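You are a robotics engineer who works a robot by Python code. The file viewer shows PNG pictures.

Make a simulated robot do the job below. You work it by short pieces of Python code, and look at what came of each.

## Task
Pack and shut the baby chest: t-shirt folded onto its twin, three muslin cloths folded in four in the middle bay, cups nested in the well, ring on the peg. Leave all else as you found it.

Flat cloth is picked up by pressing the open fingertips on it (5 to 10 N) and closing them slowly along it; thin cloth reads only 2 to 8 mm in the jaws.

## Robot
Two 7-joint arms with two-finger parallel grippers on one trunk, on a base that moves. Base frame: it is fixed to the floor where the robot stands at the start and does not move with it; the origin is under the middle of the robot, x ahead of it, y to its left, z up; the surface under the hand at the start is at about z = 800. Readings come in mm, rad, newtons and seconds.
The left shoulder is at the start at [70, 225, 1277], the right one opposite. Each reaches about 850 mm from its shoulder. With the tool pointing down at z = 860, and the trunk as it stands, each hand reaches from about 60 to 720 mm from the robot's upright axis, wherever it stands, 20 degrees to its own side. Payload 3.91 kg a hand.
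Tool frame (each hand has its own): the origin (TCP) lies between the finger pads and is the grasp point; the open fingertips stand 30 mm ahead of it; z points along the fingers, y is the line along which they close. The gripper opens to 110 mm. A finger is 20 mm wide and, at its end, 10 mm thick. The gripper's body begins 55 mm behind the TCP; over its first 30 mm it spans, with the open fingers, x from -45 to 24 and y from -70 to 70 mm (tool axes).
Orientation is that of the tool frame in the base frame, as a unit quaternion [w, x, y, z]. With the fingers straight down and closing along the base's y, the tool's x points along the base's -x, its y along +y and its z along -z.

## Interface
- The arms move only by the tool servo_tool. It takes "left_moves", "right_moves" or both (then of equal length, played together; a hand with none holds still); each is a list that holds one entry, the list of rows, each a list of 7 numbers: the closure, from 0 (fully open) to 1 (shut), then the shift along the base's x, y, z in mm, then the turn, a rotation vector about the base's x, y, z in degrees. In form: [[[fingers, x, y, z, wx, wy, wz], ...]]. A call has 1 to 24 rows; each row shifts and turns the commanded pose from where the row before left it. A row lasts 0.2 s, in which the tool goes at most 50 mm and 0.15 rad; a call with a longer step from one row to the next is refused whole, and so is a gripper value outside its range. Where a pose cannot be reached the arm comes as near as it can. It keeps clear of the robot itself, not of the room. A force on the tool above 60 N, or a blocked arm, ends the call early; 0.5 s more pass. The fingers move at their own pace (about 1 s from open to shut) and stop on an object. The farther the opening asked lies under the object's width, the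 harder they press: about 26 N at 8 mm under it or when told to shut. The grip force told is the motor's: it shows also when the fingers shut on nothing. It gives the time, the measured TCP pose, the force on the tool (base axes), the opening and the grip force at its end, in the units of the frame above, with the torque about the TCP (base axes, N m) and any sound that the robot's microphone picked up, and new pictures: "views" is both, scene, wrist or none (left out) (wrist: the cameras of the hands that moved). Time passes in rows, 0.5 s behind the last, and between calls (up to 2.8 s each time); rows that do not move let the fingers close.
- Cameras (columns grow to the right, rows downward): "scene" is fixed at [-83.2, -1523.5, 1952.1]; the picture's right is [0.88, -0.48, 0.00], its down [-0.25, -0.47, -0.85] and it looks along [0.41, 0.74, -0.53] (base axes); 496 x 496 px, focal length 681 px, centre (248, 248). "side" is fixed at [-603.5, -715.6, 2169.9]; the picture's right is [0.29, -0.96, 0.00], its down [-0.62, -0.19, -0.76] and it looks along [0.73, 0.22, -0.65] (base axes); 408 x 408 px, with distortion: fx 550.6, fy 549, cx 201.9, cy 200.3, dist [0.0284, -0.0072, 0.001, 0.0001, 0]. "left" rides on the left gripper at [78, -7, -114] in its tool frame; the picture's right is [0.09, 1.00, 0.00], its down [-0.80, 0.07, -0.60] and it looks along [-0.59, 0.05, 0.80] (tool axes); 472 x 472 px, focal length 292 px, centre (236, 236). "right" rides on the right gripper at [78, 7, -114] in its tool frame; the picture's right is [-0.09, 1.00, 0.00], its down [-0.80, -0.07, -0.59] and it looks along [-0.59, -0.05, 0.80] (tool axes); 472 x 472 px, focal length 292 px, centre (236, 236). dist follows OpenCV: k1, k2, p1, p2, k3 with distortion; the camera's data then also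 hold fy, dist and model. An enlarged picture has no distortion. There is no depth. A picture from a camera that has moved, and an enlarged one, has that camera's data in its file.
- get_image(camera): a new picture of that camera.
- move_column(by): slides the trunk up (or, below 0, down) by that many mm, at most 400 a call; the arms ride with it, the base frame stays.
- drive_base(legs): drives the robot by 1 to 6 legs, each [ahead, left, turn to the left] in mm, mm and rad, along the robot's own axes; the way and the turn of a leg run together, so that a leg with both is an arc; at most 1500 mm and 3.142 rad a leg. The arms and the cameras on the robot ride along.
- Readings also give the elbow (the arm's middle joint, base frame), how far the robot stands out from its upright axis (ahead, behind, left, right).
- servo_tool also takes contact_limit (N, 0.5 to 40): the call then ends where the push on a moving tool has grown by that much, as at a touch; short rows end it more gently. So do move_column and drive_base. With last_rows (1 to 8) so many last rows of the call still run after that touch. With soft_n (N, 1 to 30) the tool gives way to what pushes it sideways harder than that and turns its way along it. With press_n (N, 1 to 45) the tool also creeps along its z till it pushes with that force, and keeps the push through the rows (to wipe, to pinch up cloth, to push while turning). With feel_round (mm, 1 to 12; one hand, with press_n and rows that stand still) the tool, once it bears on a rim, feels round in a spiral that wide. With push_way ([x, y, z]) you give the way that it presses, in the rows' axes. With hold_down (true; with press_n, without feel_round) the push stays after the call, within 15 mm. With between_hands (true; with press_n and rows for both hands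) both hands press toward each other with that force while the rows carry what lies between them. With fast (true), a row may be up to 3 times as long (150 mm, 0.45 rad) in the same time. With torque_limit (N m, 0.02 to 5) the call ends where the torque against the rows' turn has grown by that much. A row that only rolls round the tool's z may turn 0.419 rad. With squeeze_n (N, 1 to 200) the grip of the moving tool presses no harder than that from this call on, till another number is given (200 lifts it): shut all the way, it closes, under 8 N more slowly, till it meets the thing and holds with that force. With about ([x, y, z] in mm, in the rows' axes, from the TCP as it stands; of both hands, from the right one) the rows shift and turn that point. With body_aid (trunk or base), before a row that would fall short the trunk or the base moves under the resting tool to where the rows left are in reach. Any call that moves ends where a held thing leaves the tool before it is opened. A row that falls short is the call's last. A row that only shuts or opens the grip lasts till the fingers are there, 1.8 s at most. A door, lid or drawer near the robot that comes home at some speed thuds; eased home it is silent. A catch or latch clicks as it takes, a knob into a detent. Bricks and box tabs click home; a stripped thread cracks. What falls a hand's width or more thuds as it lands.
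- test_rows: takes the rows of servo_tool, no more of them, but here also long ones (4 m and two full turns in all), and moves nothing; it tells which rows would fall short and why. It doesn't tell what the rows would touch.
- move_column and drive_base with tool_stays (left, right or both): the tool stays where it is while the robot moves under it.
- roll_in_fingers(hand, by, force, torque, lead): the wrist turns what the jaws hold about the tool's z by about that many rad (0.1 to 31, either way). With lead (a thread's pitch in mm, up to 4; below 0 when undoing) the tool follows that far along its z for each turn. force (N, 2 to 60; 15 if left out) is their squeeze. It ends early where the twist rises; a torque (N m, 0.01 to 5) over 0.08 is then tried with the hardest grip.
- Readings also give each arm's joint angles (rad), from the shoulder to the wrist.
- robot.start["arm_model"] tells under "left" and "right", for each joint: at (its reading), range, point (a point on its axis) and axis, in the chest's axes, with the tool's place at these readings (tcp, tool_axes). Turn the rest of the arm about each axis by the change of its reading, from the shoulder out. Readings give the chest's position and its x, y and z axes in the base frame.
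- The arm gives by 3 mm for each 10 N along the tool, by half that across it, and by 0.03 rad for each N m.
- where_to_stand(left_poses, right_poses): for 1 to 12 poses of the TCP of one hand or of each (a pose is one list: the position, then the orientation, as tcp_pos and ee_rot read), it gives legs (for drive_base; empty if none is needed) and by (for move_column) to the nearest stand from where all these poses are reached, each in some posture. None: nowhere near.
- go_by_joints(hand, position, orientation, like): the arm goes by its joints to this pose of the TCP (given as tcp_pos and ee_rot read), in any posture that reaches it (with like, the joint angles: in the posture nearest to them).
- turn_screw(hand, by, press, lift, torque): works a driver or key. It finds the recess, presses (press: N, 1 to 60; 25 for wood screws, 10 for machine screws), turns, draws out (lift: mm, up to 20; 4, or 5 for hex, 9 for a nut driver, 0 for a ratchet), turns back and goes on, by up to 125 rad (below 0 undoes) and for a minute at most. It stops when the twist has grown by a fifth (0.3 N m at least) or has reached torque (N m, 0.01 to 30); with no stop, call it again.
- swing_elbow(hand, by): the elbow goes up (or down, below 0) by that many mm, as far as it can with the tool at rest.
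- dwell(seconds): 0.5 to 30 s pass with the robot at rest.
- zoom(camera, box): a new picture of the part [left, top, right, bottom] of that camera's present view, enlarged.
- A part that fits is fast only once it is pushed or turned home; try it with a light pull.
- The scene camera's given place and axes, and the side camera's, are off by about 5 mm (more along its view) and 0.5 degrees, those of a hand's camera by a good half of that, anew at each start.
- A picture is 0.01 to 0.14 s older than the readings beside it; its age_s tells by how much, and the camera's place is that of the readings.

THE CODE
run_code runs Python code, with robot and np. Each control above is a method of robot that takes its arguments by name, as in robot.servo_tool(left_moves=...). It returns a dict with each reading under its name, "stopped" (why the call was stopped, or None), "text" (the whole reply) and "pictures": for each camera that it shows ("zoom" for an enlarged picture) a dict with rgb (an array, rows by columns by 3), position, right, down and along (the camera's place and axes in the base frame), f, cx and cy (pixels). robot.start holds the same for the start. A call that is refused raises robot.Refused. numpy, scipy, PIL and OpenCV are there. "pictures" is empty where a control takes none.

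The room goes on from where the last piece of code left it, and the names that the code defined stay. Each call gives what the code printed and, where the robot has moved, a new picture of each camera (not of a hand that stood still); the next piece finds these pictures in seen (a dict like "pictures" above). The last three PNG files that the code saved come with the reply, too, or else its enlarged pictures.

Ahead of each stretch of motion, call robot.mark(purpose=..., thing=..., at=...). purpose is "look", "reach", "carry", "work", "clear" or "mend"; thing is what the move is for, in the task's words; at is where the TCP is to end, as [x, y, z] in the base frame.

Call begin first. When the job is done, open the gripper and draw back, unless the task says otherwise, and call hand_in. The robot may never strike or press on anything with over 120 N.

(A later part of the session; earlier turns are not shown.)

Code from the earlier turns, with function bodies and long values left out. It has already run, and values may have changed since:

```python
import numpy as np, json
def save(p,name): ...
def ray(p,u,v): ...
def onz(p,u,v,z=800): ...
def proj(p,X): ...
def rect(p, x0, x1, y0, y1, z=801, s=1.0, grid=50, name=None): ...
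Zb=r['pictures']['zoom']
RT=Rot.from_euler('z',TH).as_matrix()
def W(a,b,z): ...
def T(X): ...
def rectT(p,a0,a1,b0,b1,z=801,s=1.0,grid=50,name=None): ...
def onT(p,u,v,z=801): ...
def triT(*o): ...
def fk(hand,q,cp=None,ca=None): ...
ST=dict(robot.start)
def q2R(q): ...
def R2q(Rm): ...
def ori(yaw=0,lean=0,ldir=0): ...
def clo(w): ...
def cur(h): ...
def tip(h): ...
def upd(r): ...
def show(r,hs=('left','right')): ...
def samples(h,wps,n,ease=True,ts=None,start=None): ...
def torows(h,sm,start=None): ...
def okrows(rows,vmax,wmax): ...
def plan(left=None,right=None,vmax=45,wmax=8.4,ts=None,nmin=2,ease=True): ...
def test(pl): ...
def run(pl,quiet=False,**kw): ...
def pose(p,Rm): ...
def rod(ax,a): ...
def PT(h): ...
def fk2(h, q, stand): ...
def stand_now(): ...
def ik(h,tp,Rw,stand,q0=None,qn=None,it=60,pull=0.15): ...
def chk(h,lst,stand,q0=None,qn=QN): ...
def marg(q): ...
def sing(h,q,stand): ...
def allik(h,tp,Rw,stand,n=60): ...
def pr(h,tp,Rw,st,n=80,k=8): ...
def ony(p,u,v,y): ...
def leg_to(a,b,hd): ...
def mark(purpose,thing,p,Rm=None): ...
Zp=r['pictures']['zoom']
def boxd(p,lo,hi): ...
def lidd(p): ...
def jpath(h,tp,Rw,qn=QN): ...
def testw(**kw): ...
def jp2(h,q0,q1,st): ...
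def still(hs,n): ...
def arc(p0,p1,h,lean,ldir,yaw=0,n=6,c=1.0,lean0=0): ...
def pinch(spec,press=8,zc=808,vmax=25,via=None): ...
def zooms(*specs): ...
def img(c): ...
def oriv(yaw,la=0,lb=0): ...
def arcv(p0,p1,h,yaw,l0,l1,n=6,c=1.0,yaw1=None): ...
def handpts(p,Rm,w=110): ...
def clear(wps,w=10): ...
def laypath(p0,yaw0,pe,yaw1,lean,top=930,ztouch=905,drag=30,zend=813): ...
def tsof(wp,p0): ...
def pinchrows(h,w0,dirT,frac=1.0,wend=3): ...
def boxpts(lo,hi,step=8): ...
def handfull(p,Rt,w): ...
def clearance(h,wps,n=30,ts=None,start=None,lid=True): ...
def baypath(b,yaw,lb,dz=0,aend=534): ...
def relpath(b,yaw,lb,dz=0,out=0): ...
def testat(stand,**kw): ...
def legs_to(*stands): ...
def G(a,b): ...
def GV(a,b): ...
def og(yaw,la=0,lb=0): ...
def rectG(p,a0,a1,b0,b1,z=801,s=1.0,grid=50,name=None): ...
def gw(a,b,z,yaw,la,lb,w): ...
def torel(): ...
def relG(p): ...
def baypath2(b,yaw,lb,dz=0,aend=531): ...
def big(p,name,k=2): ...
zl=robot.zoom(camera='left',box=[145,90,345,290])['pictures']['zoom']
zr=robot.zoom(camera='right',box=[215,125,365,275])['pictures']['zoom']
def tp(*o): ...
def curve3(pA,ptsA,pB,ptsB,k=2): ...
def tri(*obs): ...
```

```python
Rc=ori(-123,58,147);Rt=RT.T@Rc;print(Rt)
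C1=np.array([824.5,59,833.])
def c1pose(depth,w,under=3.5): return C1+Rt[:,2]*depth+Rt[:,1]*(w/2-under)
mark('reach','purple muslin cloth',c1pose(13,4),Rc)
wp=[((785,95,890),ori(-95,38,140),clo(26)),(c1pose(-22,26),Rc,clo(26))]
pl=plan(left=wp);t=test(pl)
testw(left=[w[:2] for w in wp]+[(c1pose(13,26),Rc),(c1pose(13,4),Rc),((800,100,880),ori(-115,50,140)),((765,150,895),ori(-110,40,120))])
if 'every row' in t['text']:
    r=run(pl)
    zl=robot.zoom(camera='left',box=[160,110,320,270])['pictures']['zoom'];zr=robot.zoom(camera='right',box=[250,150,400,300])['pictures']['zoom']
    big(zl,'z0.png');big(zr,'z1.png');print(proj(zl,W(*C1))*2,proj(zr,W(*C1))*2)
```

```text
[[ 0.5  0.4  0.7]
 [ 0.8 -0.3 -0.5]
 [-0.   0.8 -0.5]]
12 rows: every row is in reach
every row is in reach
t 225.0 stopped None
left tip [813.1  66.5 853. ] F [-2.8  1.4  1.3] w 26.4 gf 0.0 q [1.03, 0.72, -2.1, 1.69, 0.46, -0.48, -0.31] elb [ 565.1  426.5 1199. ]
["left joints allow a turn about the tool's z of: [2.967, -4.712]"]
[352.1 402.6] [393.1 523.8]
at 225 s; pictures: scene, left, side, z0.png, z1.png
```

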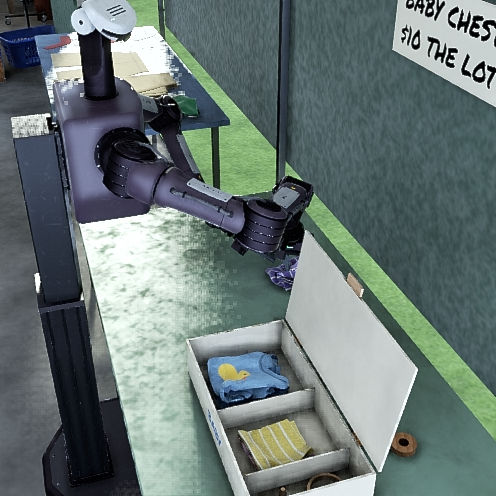

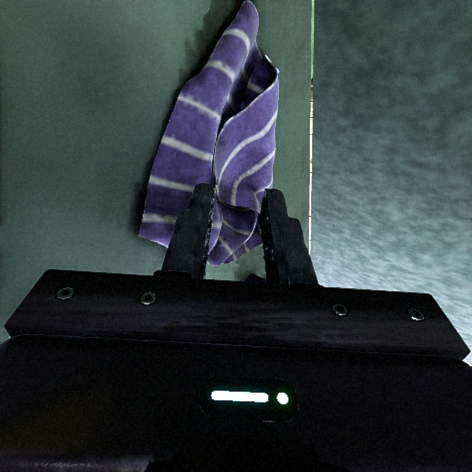

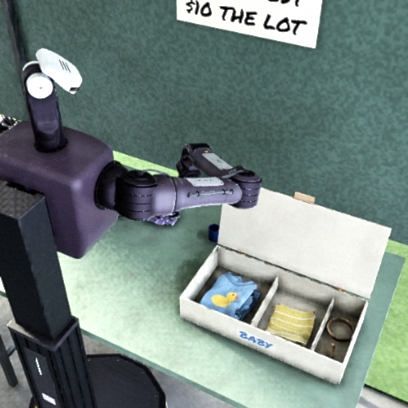

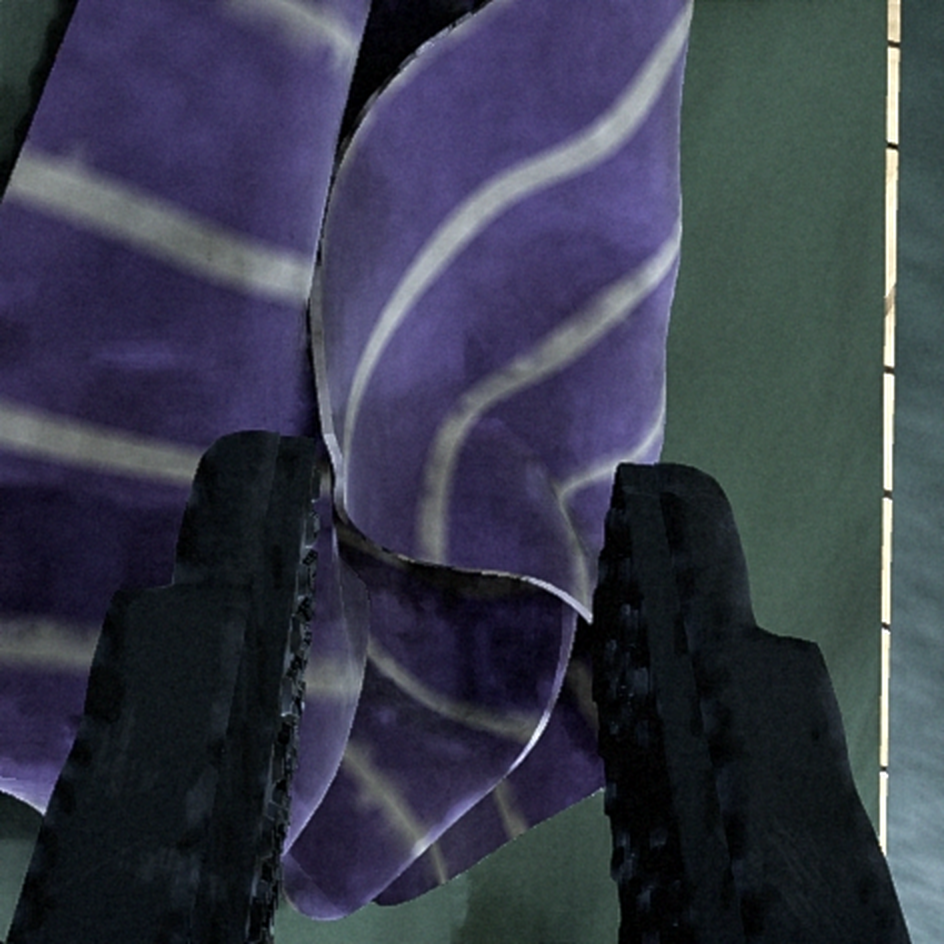

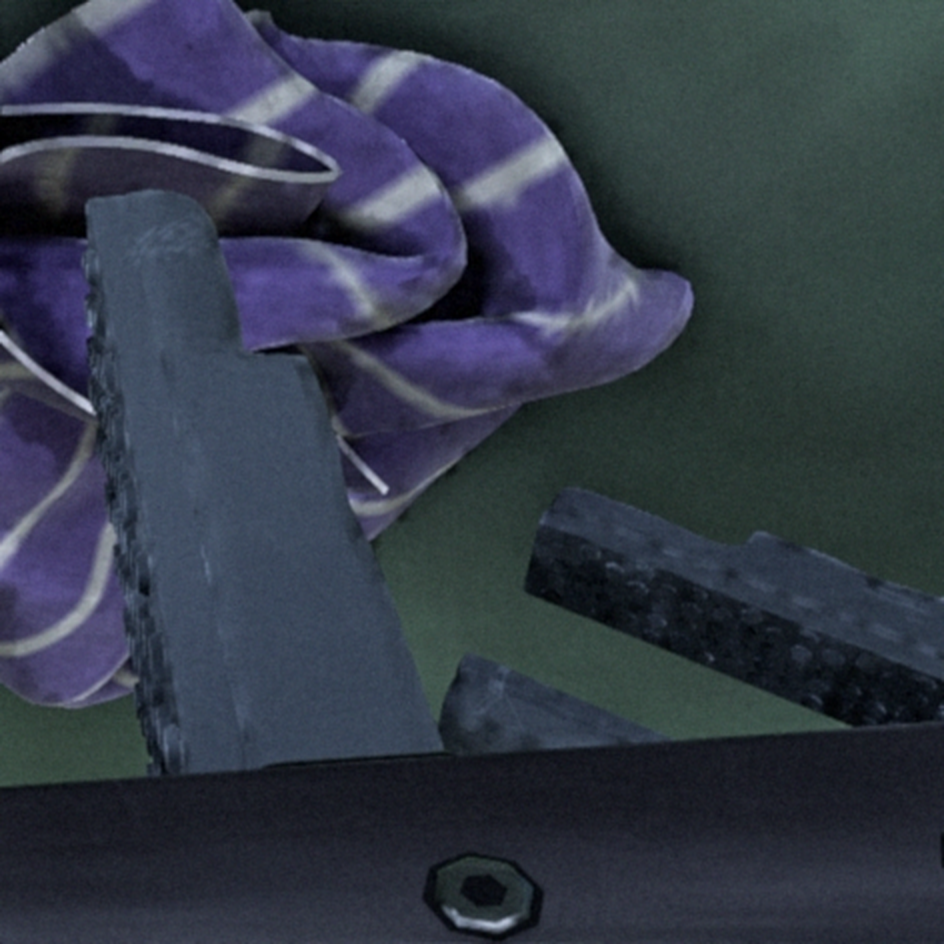

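```python
p,Rm=cur('left')
for y in(-13.2,13.2):
    for x in(10,-10): print(x,y,proj(zl,p+Rm@[x,y,30])*2,proj(zr,p+Rm@[x,y,30])*2)
X,e=tri((zl,327/2,437/2),(zr,387/2,491/2));print(T(X),e,'tool',Rm.T@(X-p))
X,e=tri((zl,327/2,437/2),(Zp,327,216));print(T(X),e,'tool',Rm.T@(X-p))
X,e=tri((zl,321/2,437/2),(zr,527/2,592/2));print('lower tip',e,'tool',Rm.T@(X-p))
```

```text
10 -13.2 [308.1 404.6] [520.8 596.2]
-10 -13.2 [300.2 593.5] [539.7 524.1]
10 13.2 [597.9 427.6] [453.9 714.5]
-10 13.2 [569.7 613.3] [469.7 646.1]
[822.4  54.2 829.8] [0.28, 0.28] tool [ -5.2 -11.9  54.6]
[821.9  59.3 833.9] [2.42, 2.42] tool [ -1.1 -10.1  49.7]
lower tip [0.29, 0.29] tool [  7.1 -12.1  29.1]
at 225 s; pictures: none, as the robot has not moved
```

```python
t0=tip('left');Rt=RT.T@Rc
wp=[(t0+Rt@[-2.5,-4,14],Rc,clo(26)),(t0+Rt@[-2.5,-3.5,39],Rc,clo(26))]
r=run(plan(left=wp,vmax=10))
zl=robot.zoom(camera='left',box=[160,110,320,270])['pictures']['zoom'];zr=robot.zoom(camera='right',box=[250,150,400,300])['pictures']['zoom']
big(zl,'z0.png');big(zr,'z1.png')
```

```text
t 226.6 stopped None
left tip [837.6  47.  829.2] F [-1.   2.8 -0.5] w 26.4 gf 0.2 q [0.99, 0.61, -2.05, 1.53, 0.42, -0.46, -0.26] elb [ 576.2  398.  1180. ]
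["left joints allow a turn about the tool's z of: [3.142, -4.712]"]
at 227 s; pictures: scene, left, side, z0.png, z1.png
```

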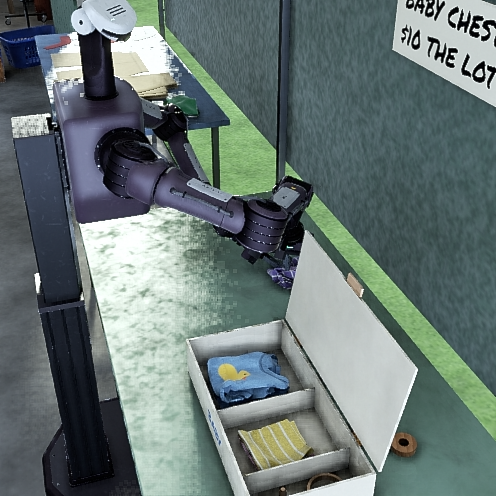

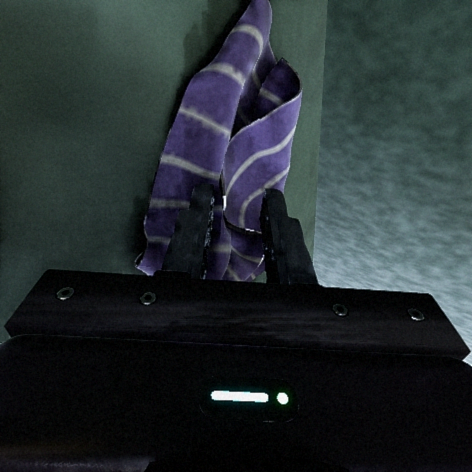

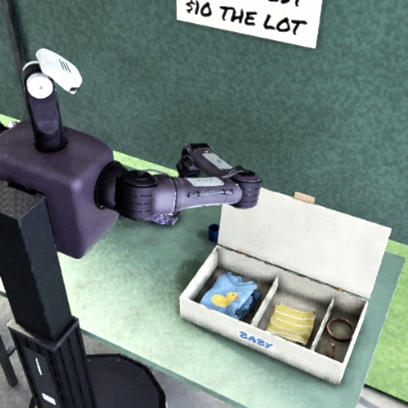

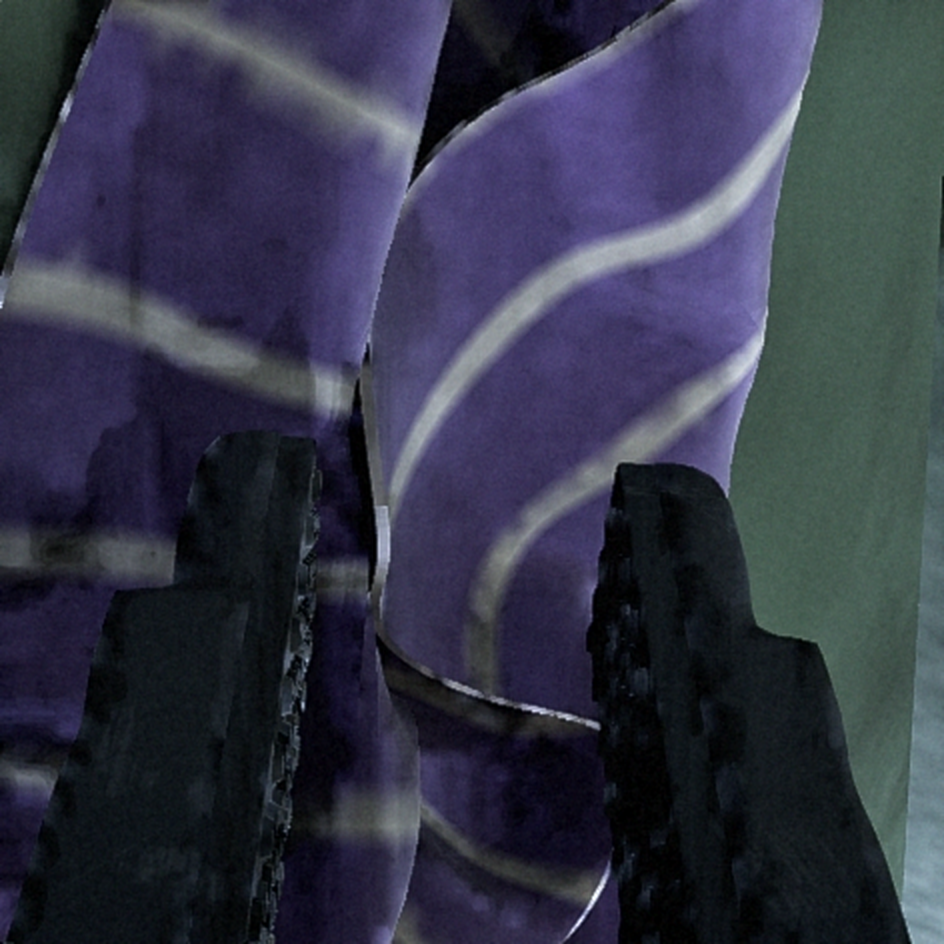

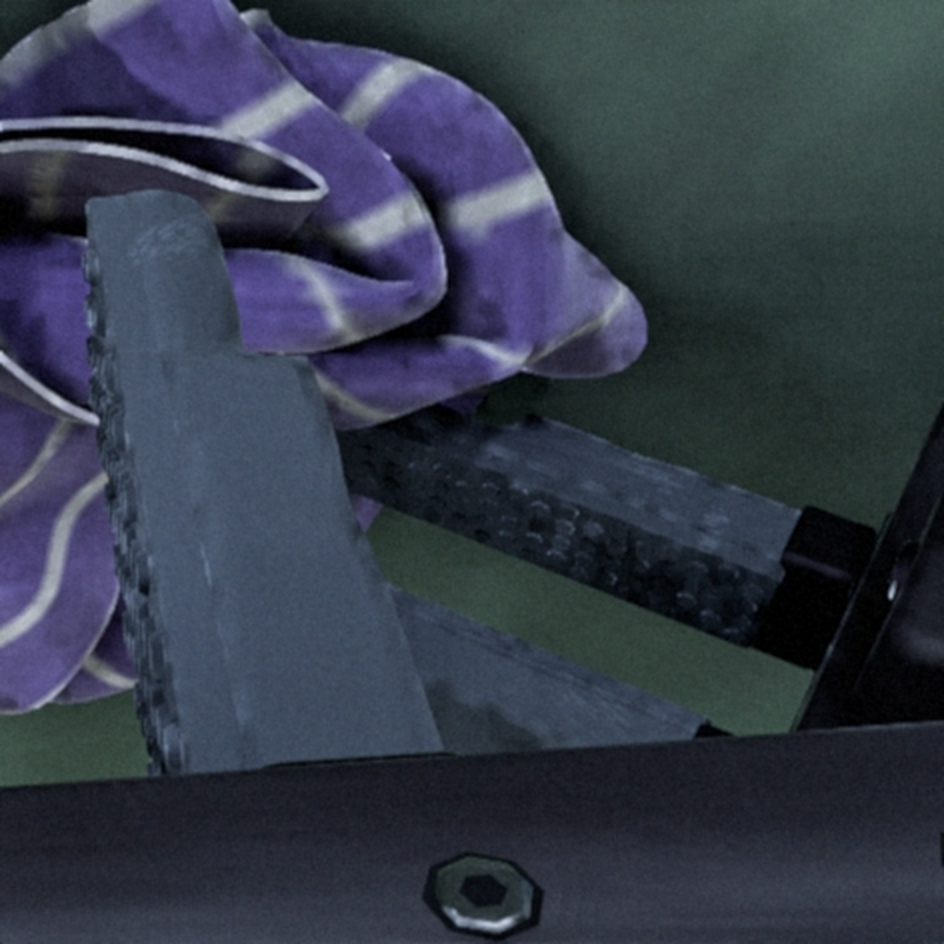

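```python
p,Rm=cur('left')
o,d=ray(zl,(384-15)/2,(507-28)/2);o=Rm.T@(o-p);d=Rm.T@d
for x in(-8,-4,0,4,8): print(o+d*(x-o[0])/d[0])
print('stripe1 end',tp((zr,92,420,2),(zl,480-15,690-28,2)))
X=tri((zl,(392-15)/2,(505-28)/2),(zr,50,250))
zs=robot.zoom(camera='scene',box=[250,235,333,318])['pictures']['zoom'];big(zs,'z0.png')
zs2=robot.zoom(camera='side',box=[128,176,196,244])['pictures']['zoom'];big(zs2,'z1.png')
```

```text
[-8.  -7.4 51. ]
[-4.  -7.4 43.4]
[ 0.  -7.3 35.8]
[ 4.  -7.3 28.2]
[ 8.  -7.3 20.6]
stripe1 end (array([844.5,   9.5, 825.8]), [7.17, 7.17])
at 227 s; pictures: z0.png, z1.png
```

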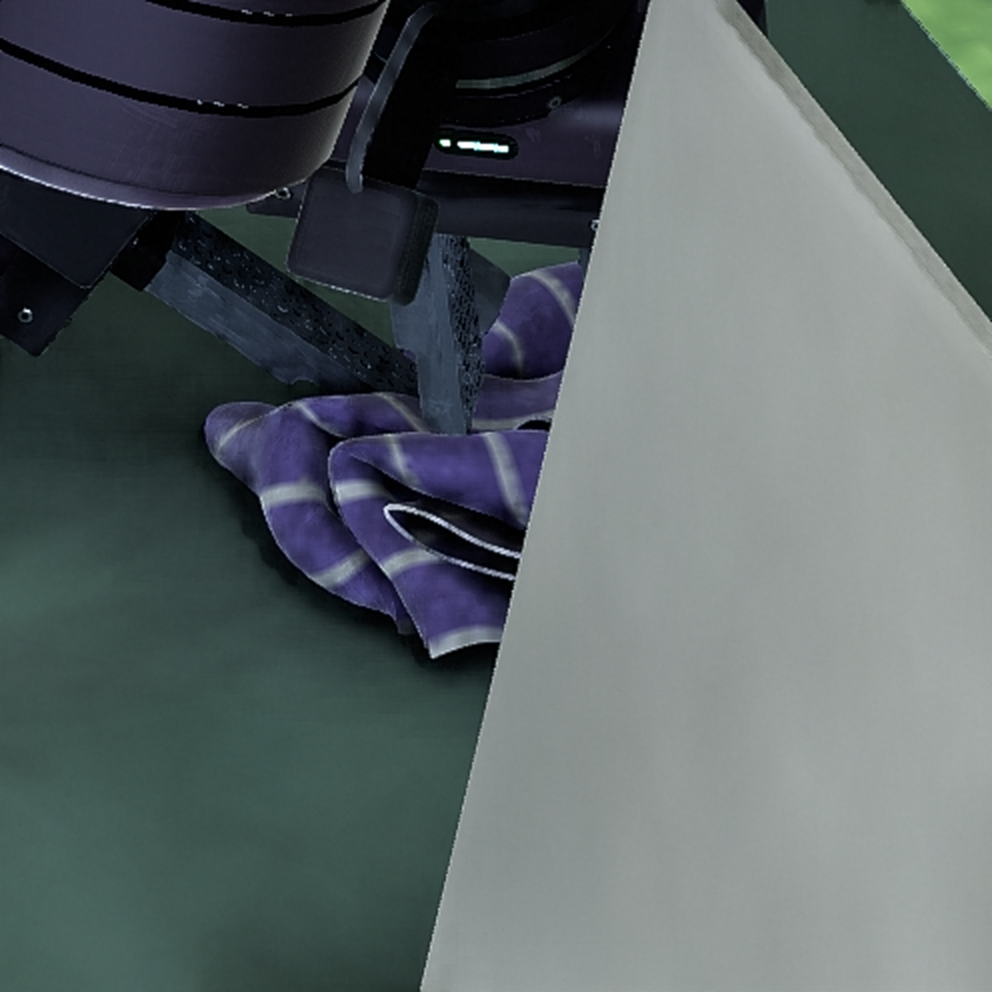

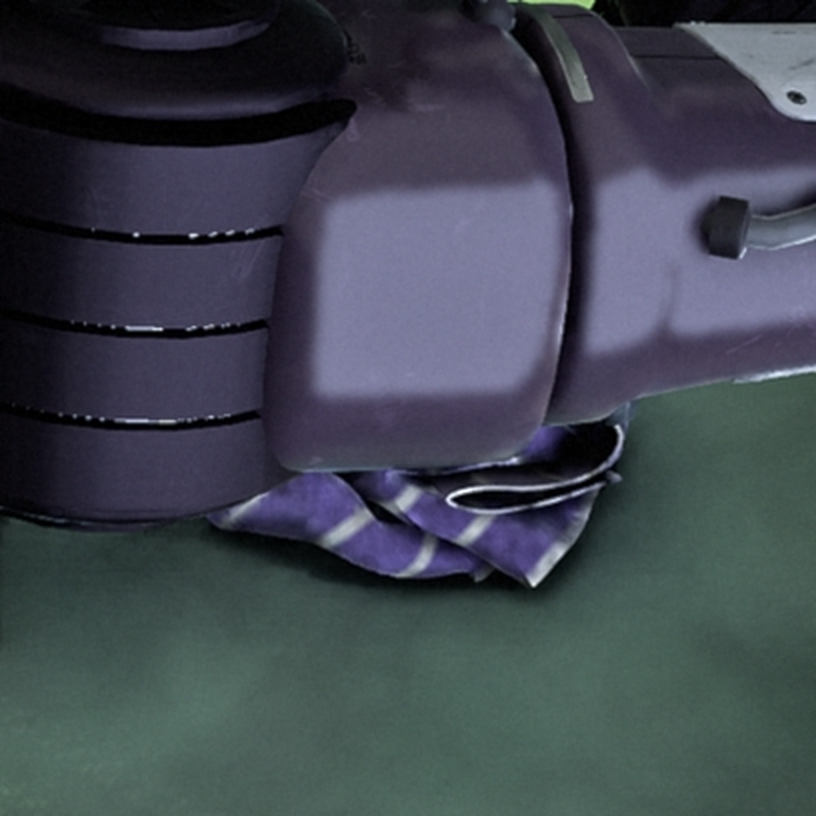

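```python
zl=robot.zoom(camera='left',box=[170,140,310,280])['pictures']['zoom'];zr=robot.zoom(camera='right',box=[210,130,340,260])['pictures']['zoom']
big(zl,'z0.png');big(zr,'z1.png')
```

```text
at 227 s; pictures: z0.png, z1.png
```

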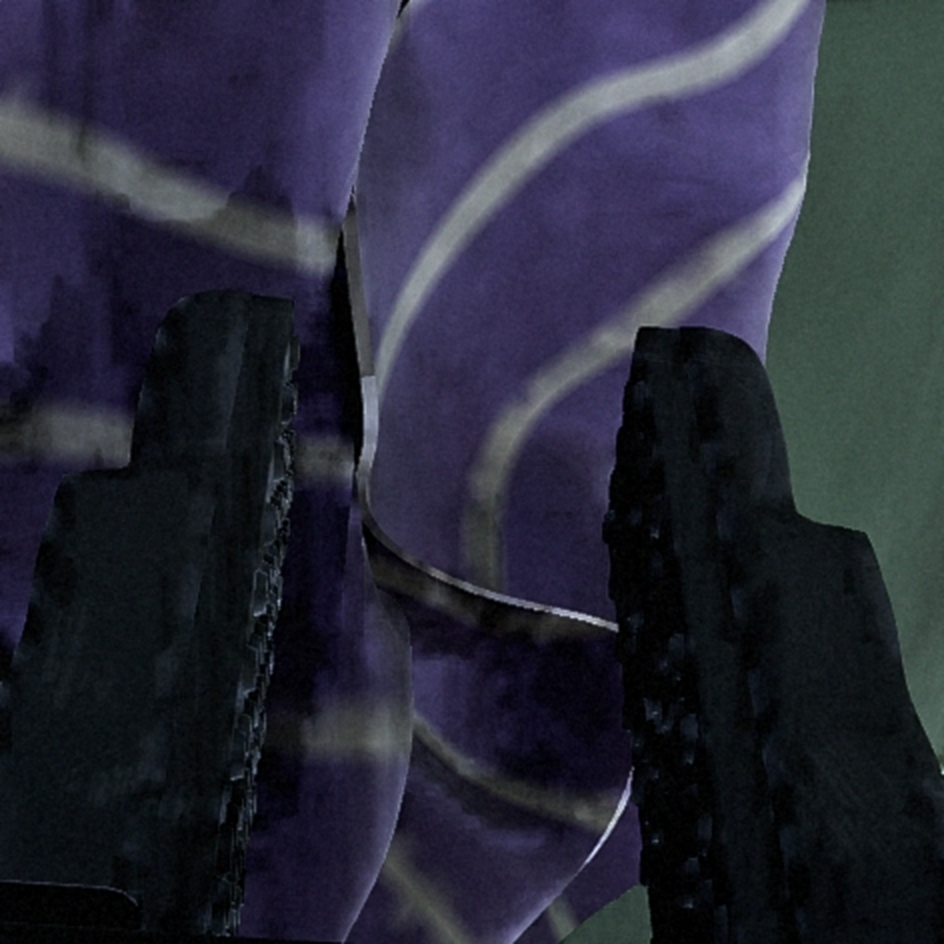

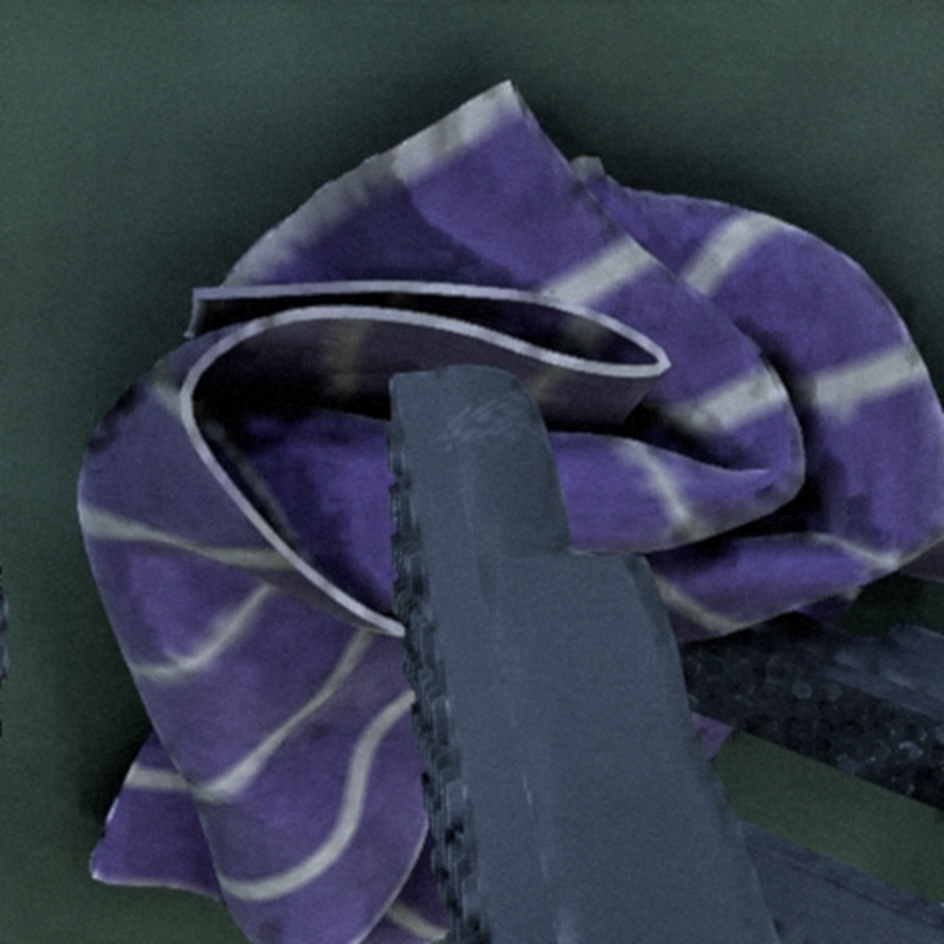

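```python
def armpts(pts):
    out=[]
    for i,j,rad in((2,3,55),(3,4,44)):
        for s in np.linspace(0,1,14): out.append((pts[i]+(pts[j]-pts[i])*s,rad))
    return out+[(pts[3],70),(pts[4],64),(pts[5],60),(pts[6],50)]
def armlid(pts): return min(float(lidd(p))-rad for p,rad in armpts(pts))
def armclear(h,wps,n=10,stand=None,q=None,ts=None):
    st=stand or stand_now();q=np.array(ST[h+'_joint angles']) if q is None else q;o=[]
    for x,Rr,c in samples(h,wps,n,False,ts):
        q,e,er,pts=ik(h,T(x+30*Rr[:,2]),Rr,st,q,None,it=20,pull=0.05);o.append(round(armlid(pts)))
    print(h,'arm-lid',o,[round(float(v),2) for v in q]);return min(o)
print('now',armlid(fk2('right',ST['right_joint angles'],stand_now())[2]))
mark('reach','purple muslin cloth',(839,-39,828),oriv(-63,0,8))
t0=tip('left')
Lw=[(t0+Rt@[0,6,-22],Rc,clo(26)),((815,25,890),ori(-95,32,135),clo(32)),((838,-38,872),oriv(-63,-3,8),clo(36))]
Rw_=[((770,-100,920),oriv(52,-14,-12),clo(30)),((720,-120,935),oriv(48,-18,-12),clo(30)),((690,-130,940),oriv(45,-22,-12),clo(30))]
armclear('right',Rw_)
pl=plan(left=Lw,right=Rw_,ts=[0.15,0.58,1]);t=test(pl)
if 'every row' in t['text']:
    r=run(pl)
    zl=robot.zoom(camera='left',box=[160,110,320,270])['pictures']['zoom'];big(zl,'z0.png')
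```

```text
now 37.93097116008738
right arm-lid [39, 43, 43, 43, 46, 50, 55, 63, 72, 83] [1.15, 1.11, -1.62, 2.26, -0.91, -0.61, 1.65]
14 rows: every row is in reach
t 230.0 stopped None
left tip [838.5 -38.6 871.8] F [-0.8  0.9 -0.5] w 36.5 gf 0.0 q [1.19, 0.01, -1.47, 0.88, -1.24, -0.3, 1.25] elb [ 644.2  223.1 1217. ]
right tip [ 690.  -129.9  940.3] F [-0.4  0.9 -1.8] w 30.2 gf 0.0 q [1.14, 1.1, -1.59, 2.27, -0.94, -0.63, 1.69] elb [ 495.5 -465.8 1263. ]
["left joints allow a turn about the tool's z of: [5.061, -2.618]", "right joints allow a turn about the tool's z of: [1.396, -4.887]"]
at 230 s; pictures: scene, right, left, side, z0.png
```

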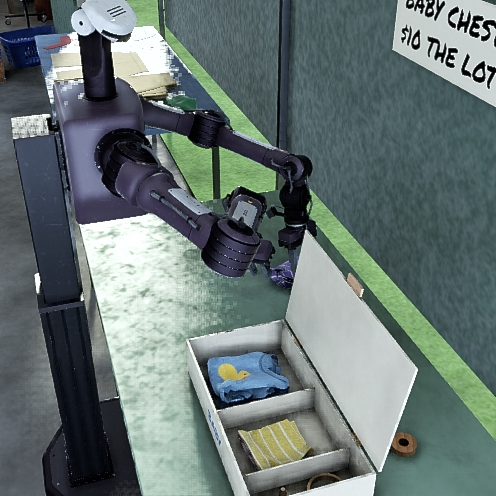

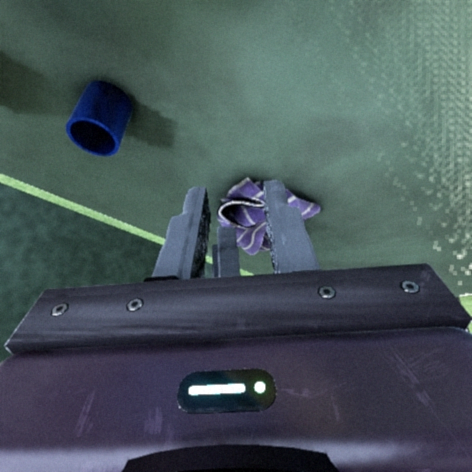

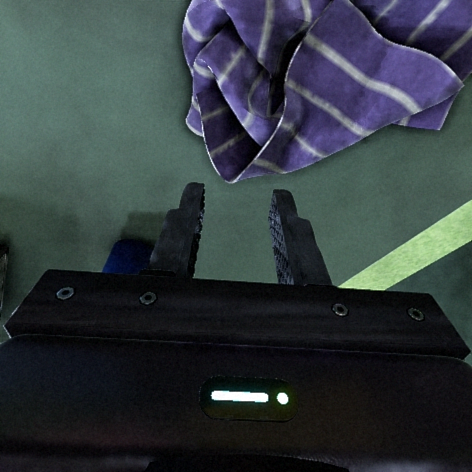

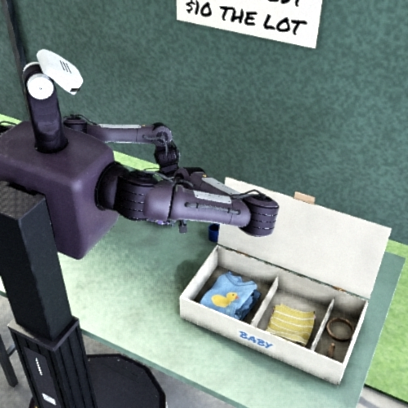

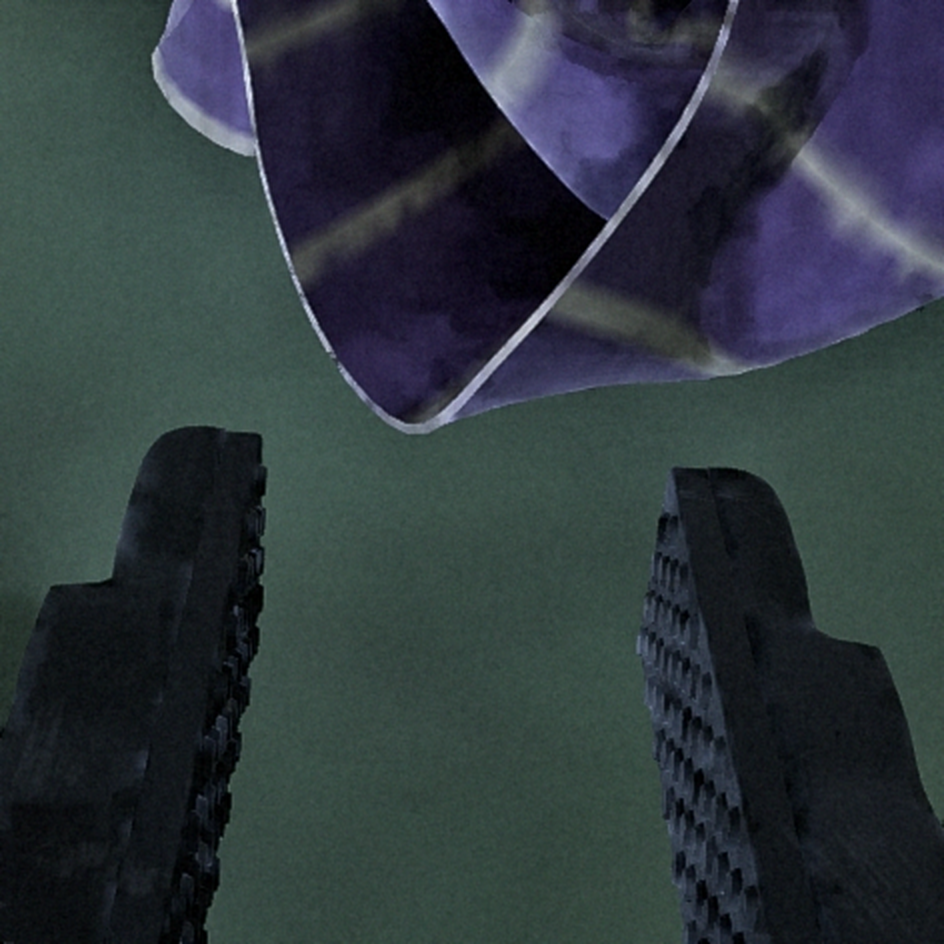

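```python
zr=robot.zoom(camera='right',box=[195,165,275,245])['pictures']['zoom'];big(zr,'z1.png')
p,Rm=cur('left')
X,e=tri((zl,(420-15)/2,(430-28)/2),(seen['right'],219,209));print(T(X),e,Rm.T@(X-p))
```

```text
[838.9 -49.  838.3] [1.45, 1.45] [-4.6 -4.  64.6]
at 230 s; pictures: z1.png
```

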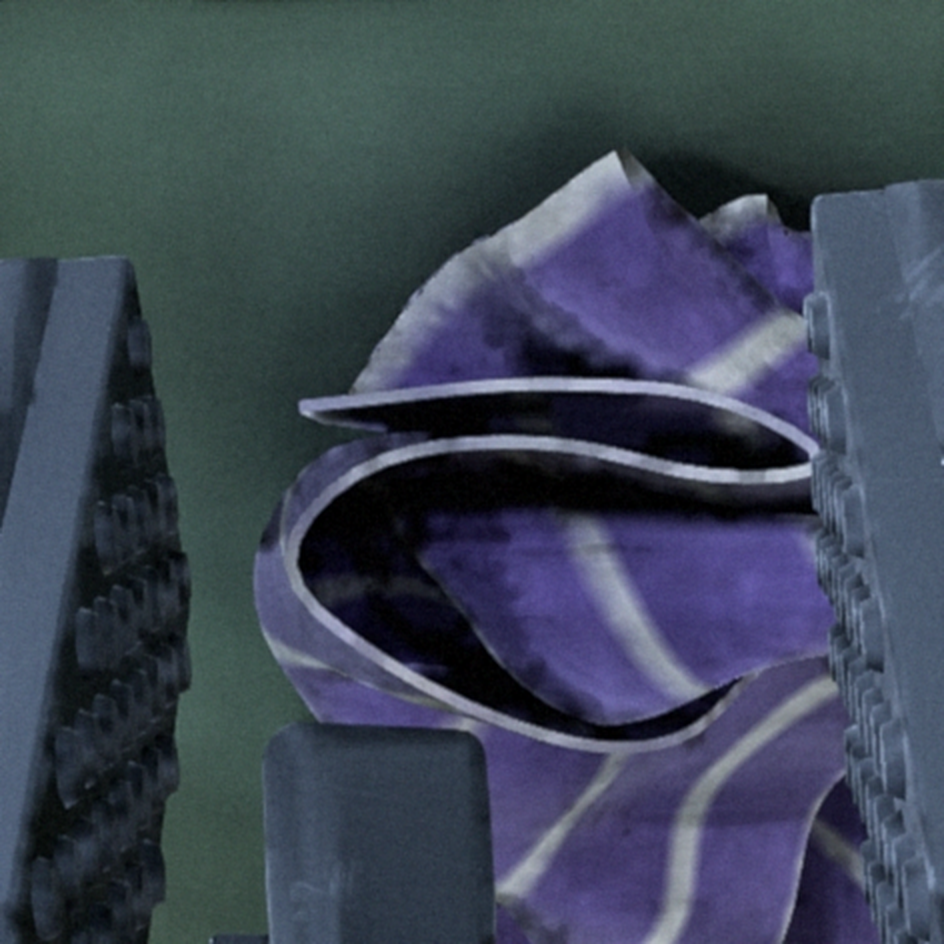

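```python
Rg=oriv(-63,-2,3)
r=run(plan(left=[((838.5,-42,850),Rg,clo(40)),((838.5,-41,824),Rg,clo(40))],vmax=14),quiet=True)
za=robot.zoom(camera='left',box=[160,110,320,270])['pictures']['zoom'];save(za,'z2.png')
r=run({'left':[[clo(w),0,0,0,0,0,0] for w in(26,14,0,0,0)]})
zl=robot.zoom(camera='left',box=[160,110,320,270])['pictures']['zoom'];save(zl,'z0.png')
zr=robot.zoom(camera='right',box=[195,165,275,245])['pictures']['zoom'];save(zr,'z1.png')
```

```text
t 234.7 stopped None
left tip [838.3 -40.6 823.9] F [ 0.4  0.6 -0.1] w 0.0 gf 20.6 q [1.15, -0.17, -1.55, 0.55, -1.19, -0.28, 1.14] elb [ 630.3  168.9 1208. ]
["left joints allow a turn about the tool's z of: [4.887, -2.793]"]
at 235 s; pictures: scene, left, side, z2.png, z0.png, z1.png
```

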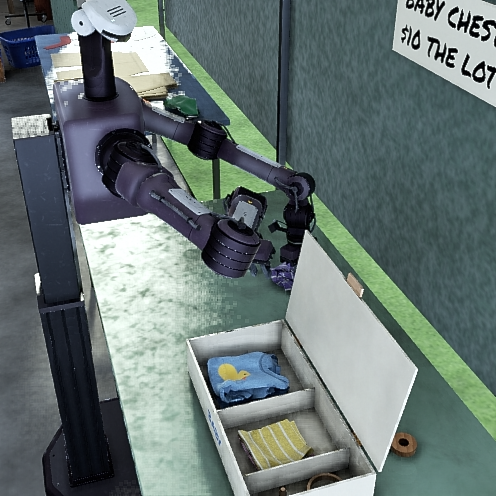

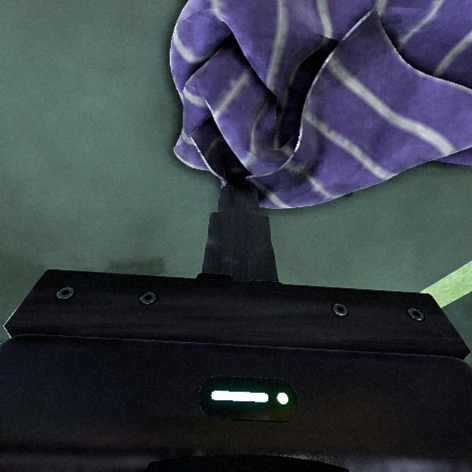

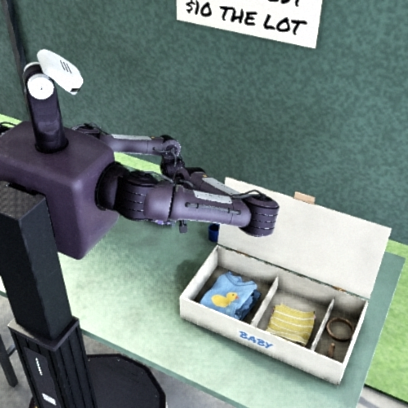

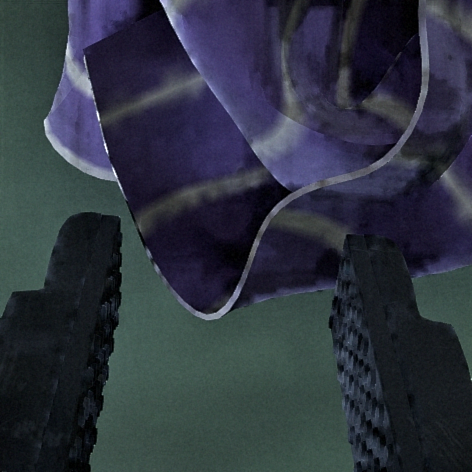

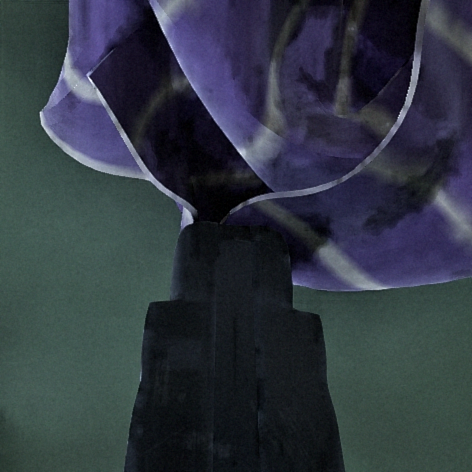

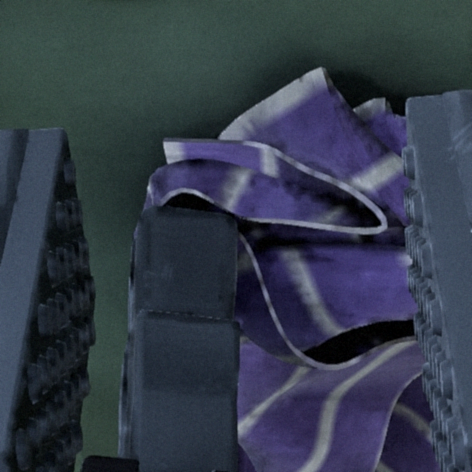

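```python
mark('mend','purple muslin cloth',(845,-35,803),oriv(-63))
Rg=oriv(-63,0,0);u=np.array([0.89,0.45,0])
c=np.array([838.5,-39,0])+u*9
wp=[((*(c[:2]-u[:2]*3),834),Rg,clo(34)),((*c[:2],832),Rg,clo(38)),((*c[:2],809),Rg,clo(38))]
pl=plan(left=wp,ts=[0.35,0.55,1],nmin=8,ease=False);t=test(pl)
if 'every row' in t['text']:
    r=run(pl,quiet=True)
    r=run(still(('left',),4),press_n=8)
    za=robot.zoom(camera='left',box=[160,110,320,270])['pictures']['zoom'];save(za,'z2.png')
    r=run({'left':pinchrows('left',38,(-0.89,-0.45),0.4)},press_n=8)
    zl=robot.zoom(camera='left',box=[160,110,320,270])['pictures']['zoom'];save(zl,'z0.png')
    zr=robot.zoom(camera='right',box=[195,160,275,240])['pictures']['zoom'];save(zr,'z1.png')
```

```text
8 rows: every row is in reach
t 239.0 stopped None
left tip [847.  -35.2 803. ] F [-1.2  2.   6. ] w 37.7 gf 0.0 q [0.97, -0.27, -0.77, 0.28, -0.95, -0.96, 0.44] elb [ 606.8  146.5 1179. ]
["left joints allow a turn about the tool's z of: [0.873, -1.745]"]
t 241.0 stopped None
left tip [843.1 -38.8 804. ] F [2.1 0.  8.5] w 3.8 gf 25.7 q [0.95, -0.26, -0.79, 0.33, -0.98, -0.96, 0.49] elb [ 605.2  150.3 1174. ]
["left joints allow a turn about the tool's z of: [1.047, -1.571]"]
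at 241 s; pictures: scene, left, side, z2.png, z0.png, z1.png
```

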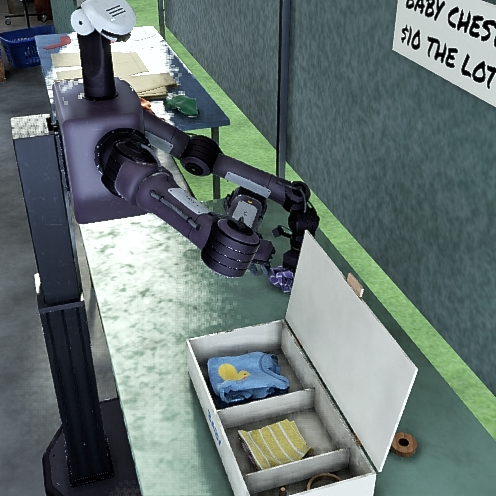

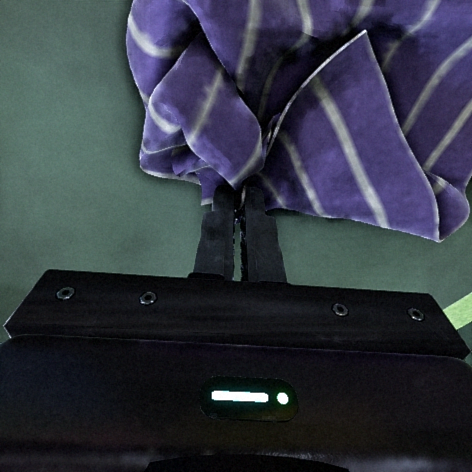

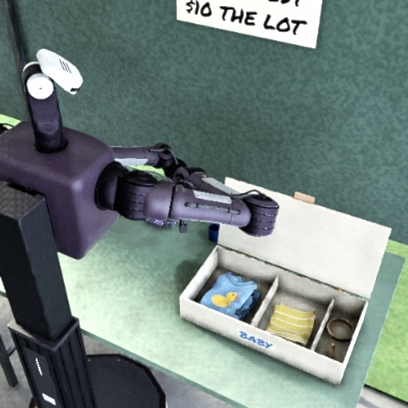

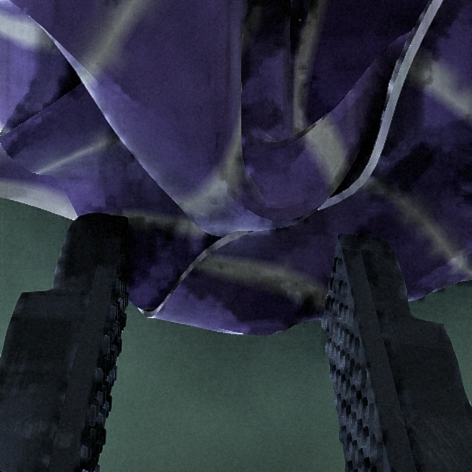

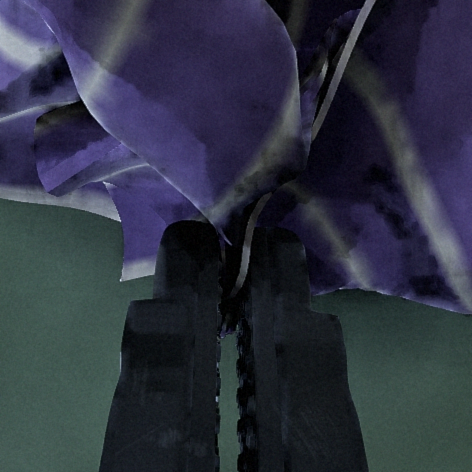

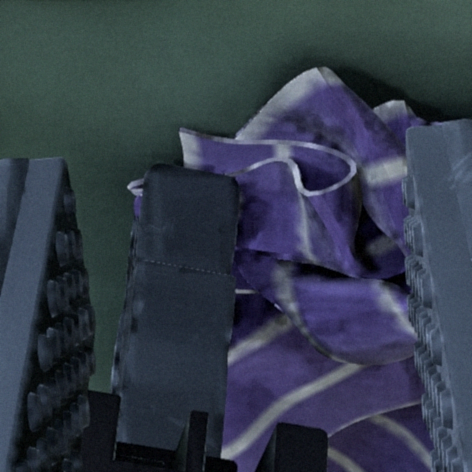

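```python
mark('work','purple muslin cloth',(720,110,1105),oriv(-75,-10,14))
wp=[((835,-10,900),oriv(-63,-4,8),1),((790,50,1030),oriv(-70,-8,12),1),((730,110,1110),oriv(-75,-10,14),1)]
pl=plan(left=wp,vmax=40);t=test(pl)
if 'every row' in t['text']:
    r=run(pl)
    z=zooms(('scene',[170,130,340,300]),('side',[70,110,200,240]))
    zr=img('right');save(zr,'z2.png')
```

```text
12 rows: every row is in reach
t 245.1 stopped None
left tip [ 727.3  110.9 1106.2] F [-1.   1.5 -0.8] w 3.8 gf 26.1 q [1.78, 0.84, -1.59, 2.15, -1.34, 0.08, 1.62] elb [ 579.2  450.3 1375. ]
["left joints allow a turn about the tool's z of: [4.712, -1.396]"]
at 246 s; pictures: scene, left, side, z0.png, z1.png, z2.png
```

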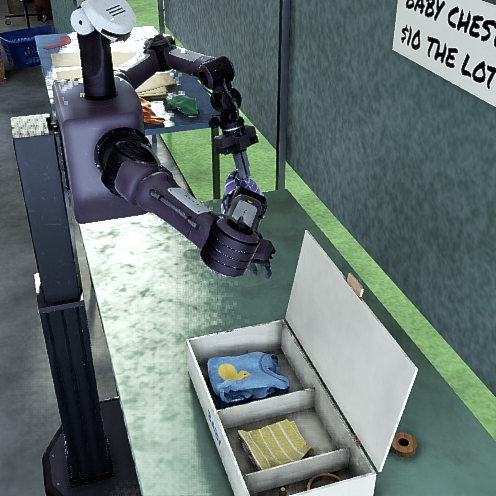

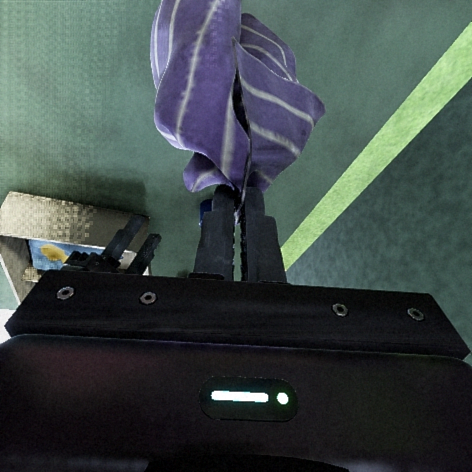

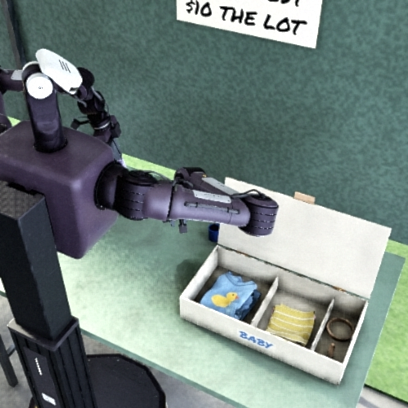

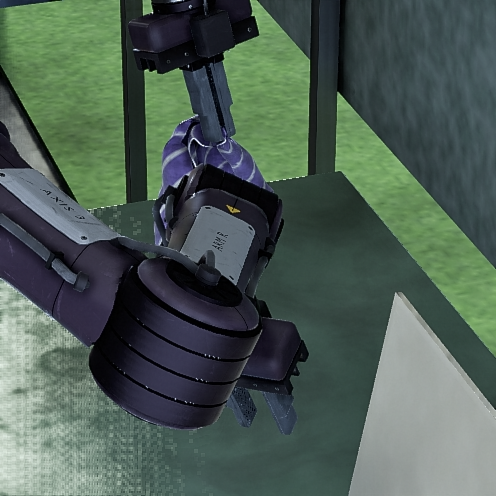

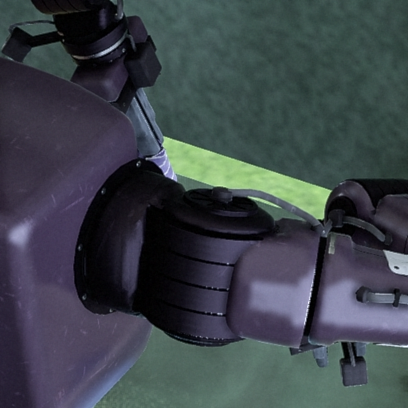

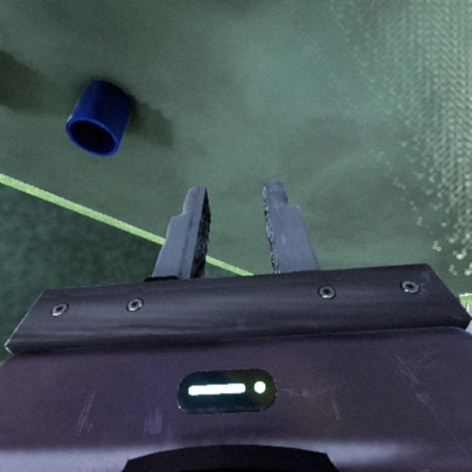

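```python
mark('look','purple muslin cloth',(640,-90,985),ori(62,62,-118))
wp=[((640,-90,985),ori(62,62,-118),clo(36))]
armclear('right',wp);clearance('right',wp)
pl=plan(right=wp);t=test(pl)
if 'every row' in t['text']:
    r=run(pl)
    z=zooms(('scene',[190,150,310,270]),('left',[120,0,350,230]))
    big(img('right'),'z2.png')
```

```text
right arm-lid [88, 97, 98, 100, 101, 103, 105, 106, 107, 108] [0.73, 1.51, -1.64, 2.3, 0.04, 0.11, 0.8]
right {'front': 102, 'back': 110, 'lw': 57, 'rw': 443, 'd1': 227, 'd2': 372, 'lid': 60}
7 rows: every row is in reach
t 248.4 stopped None
right tip [639.2 -89.9 985. ] F [ 0.6  1.6 -0.5] w 36.2 gf 0.1 q [0.81, 1.5, -1.74, 2.31, 0.06, 0.11, 0.79] elb [ 382.5 -504.8 1299. ]
["right joints allow a turn about the tool's z of: [2.094, -3.665]"]
at 248 s; pictures: scene, right, side, z0.png, z1.png, z2.png
```

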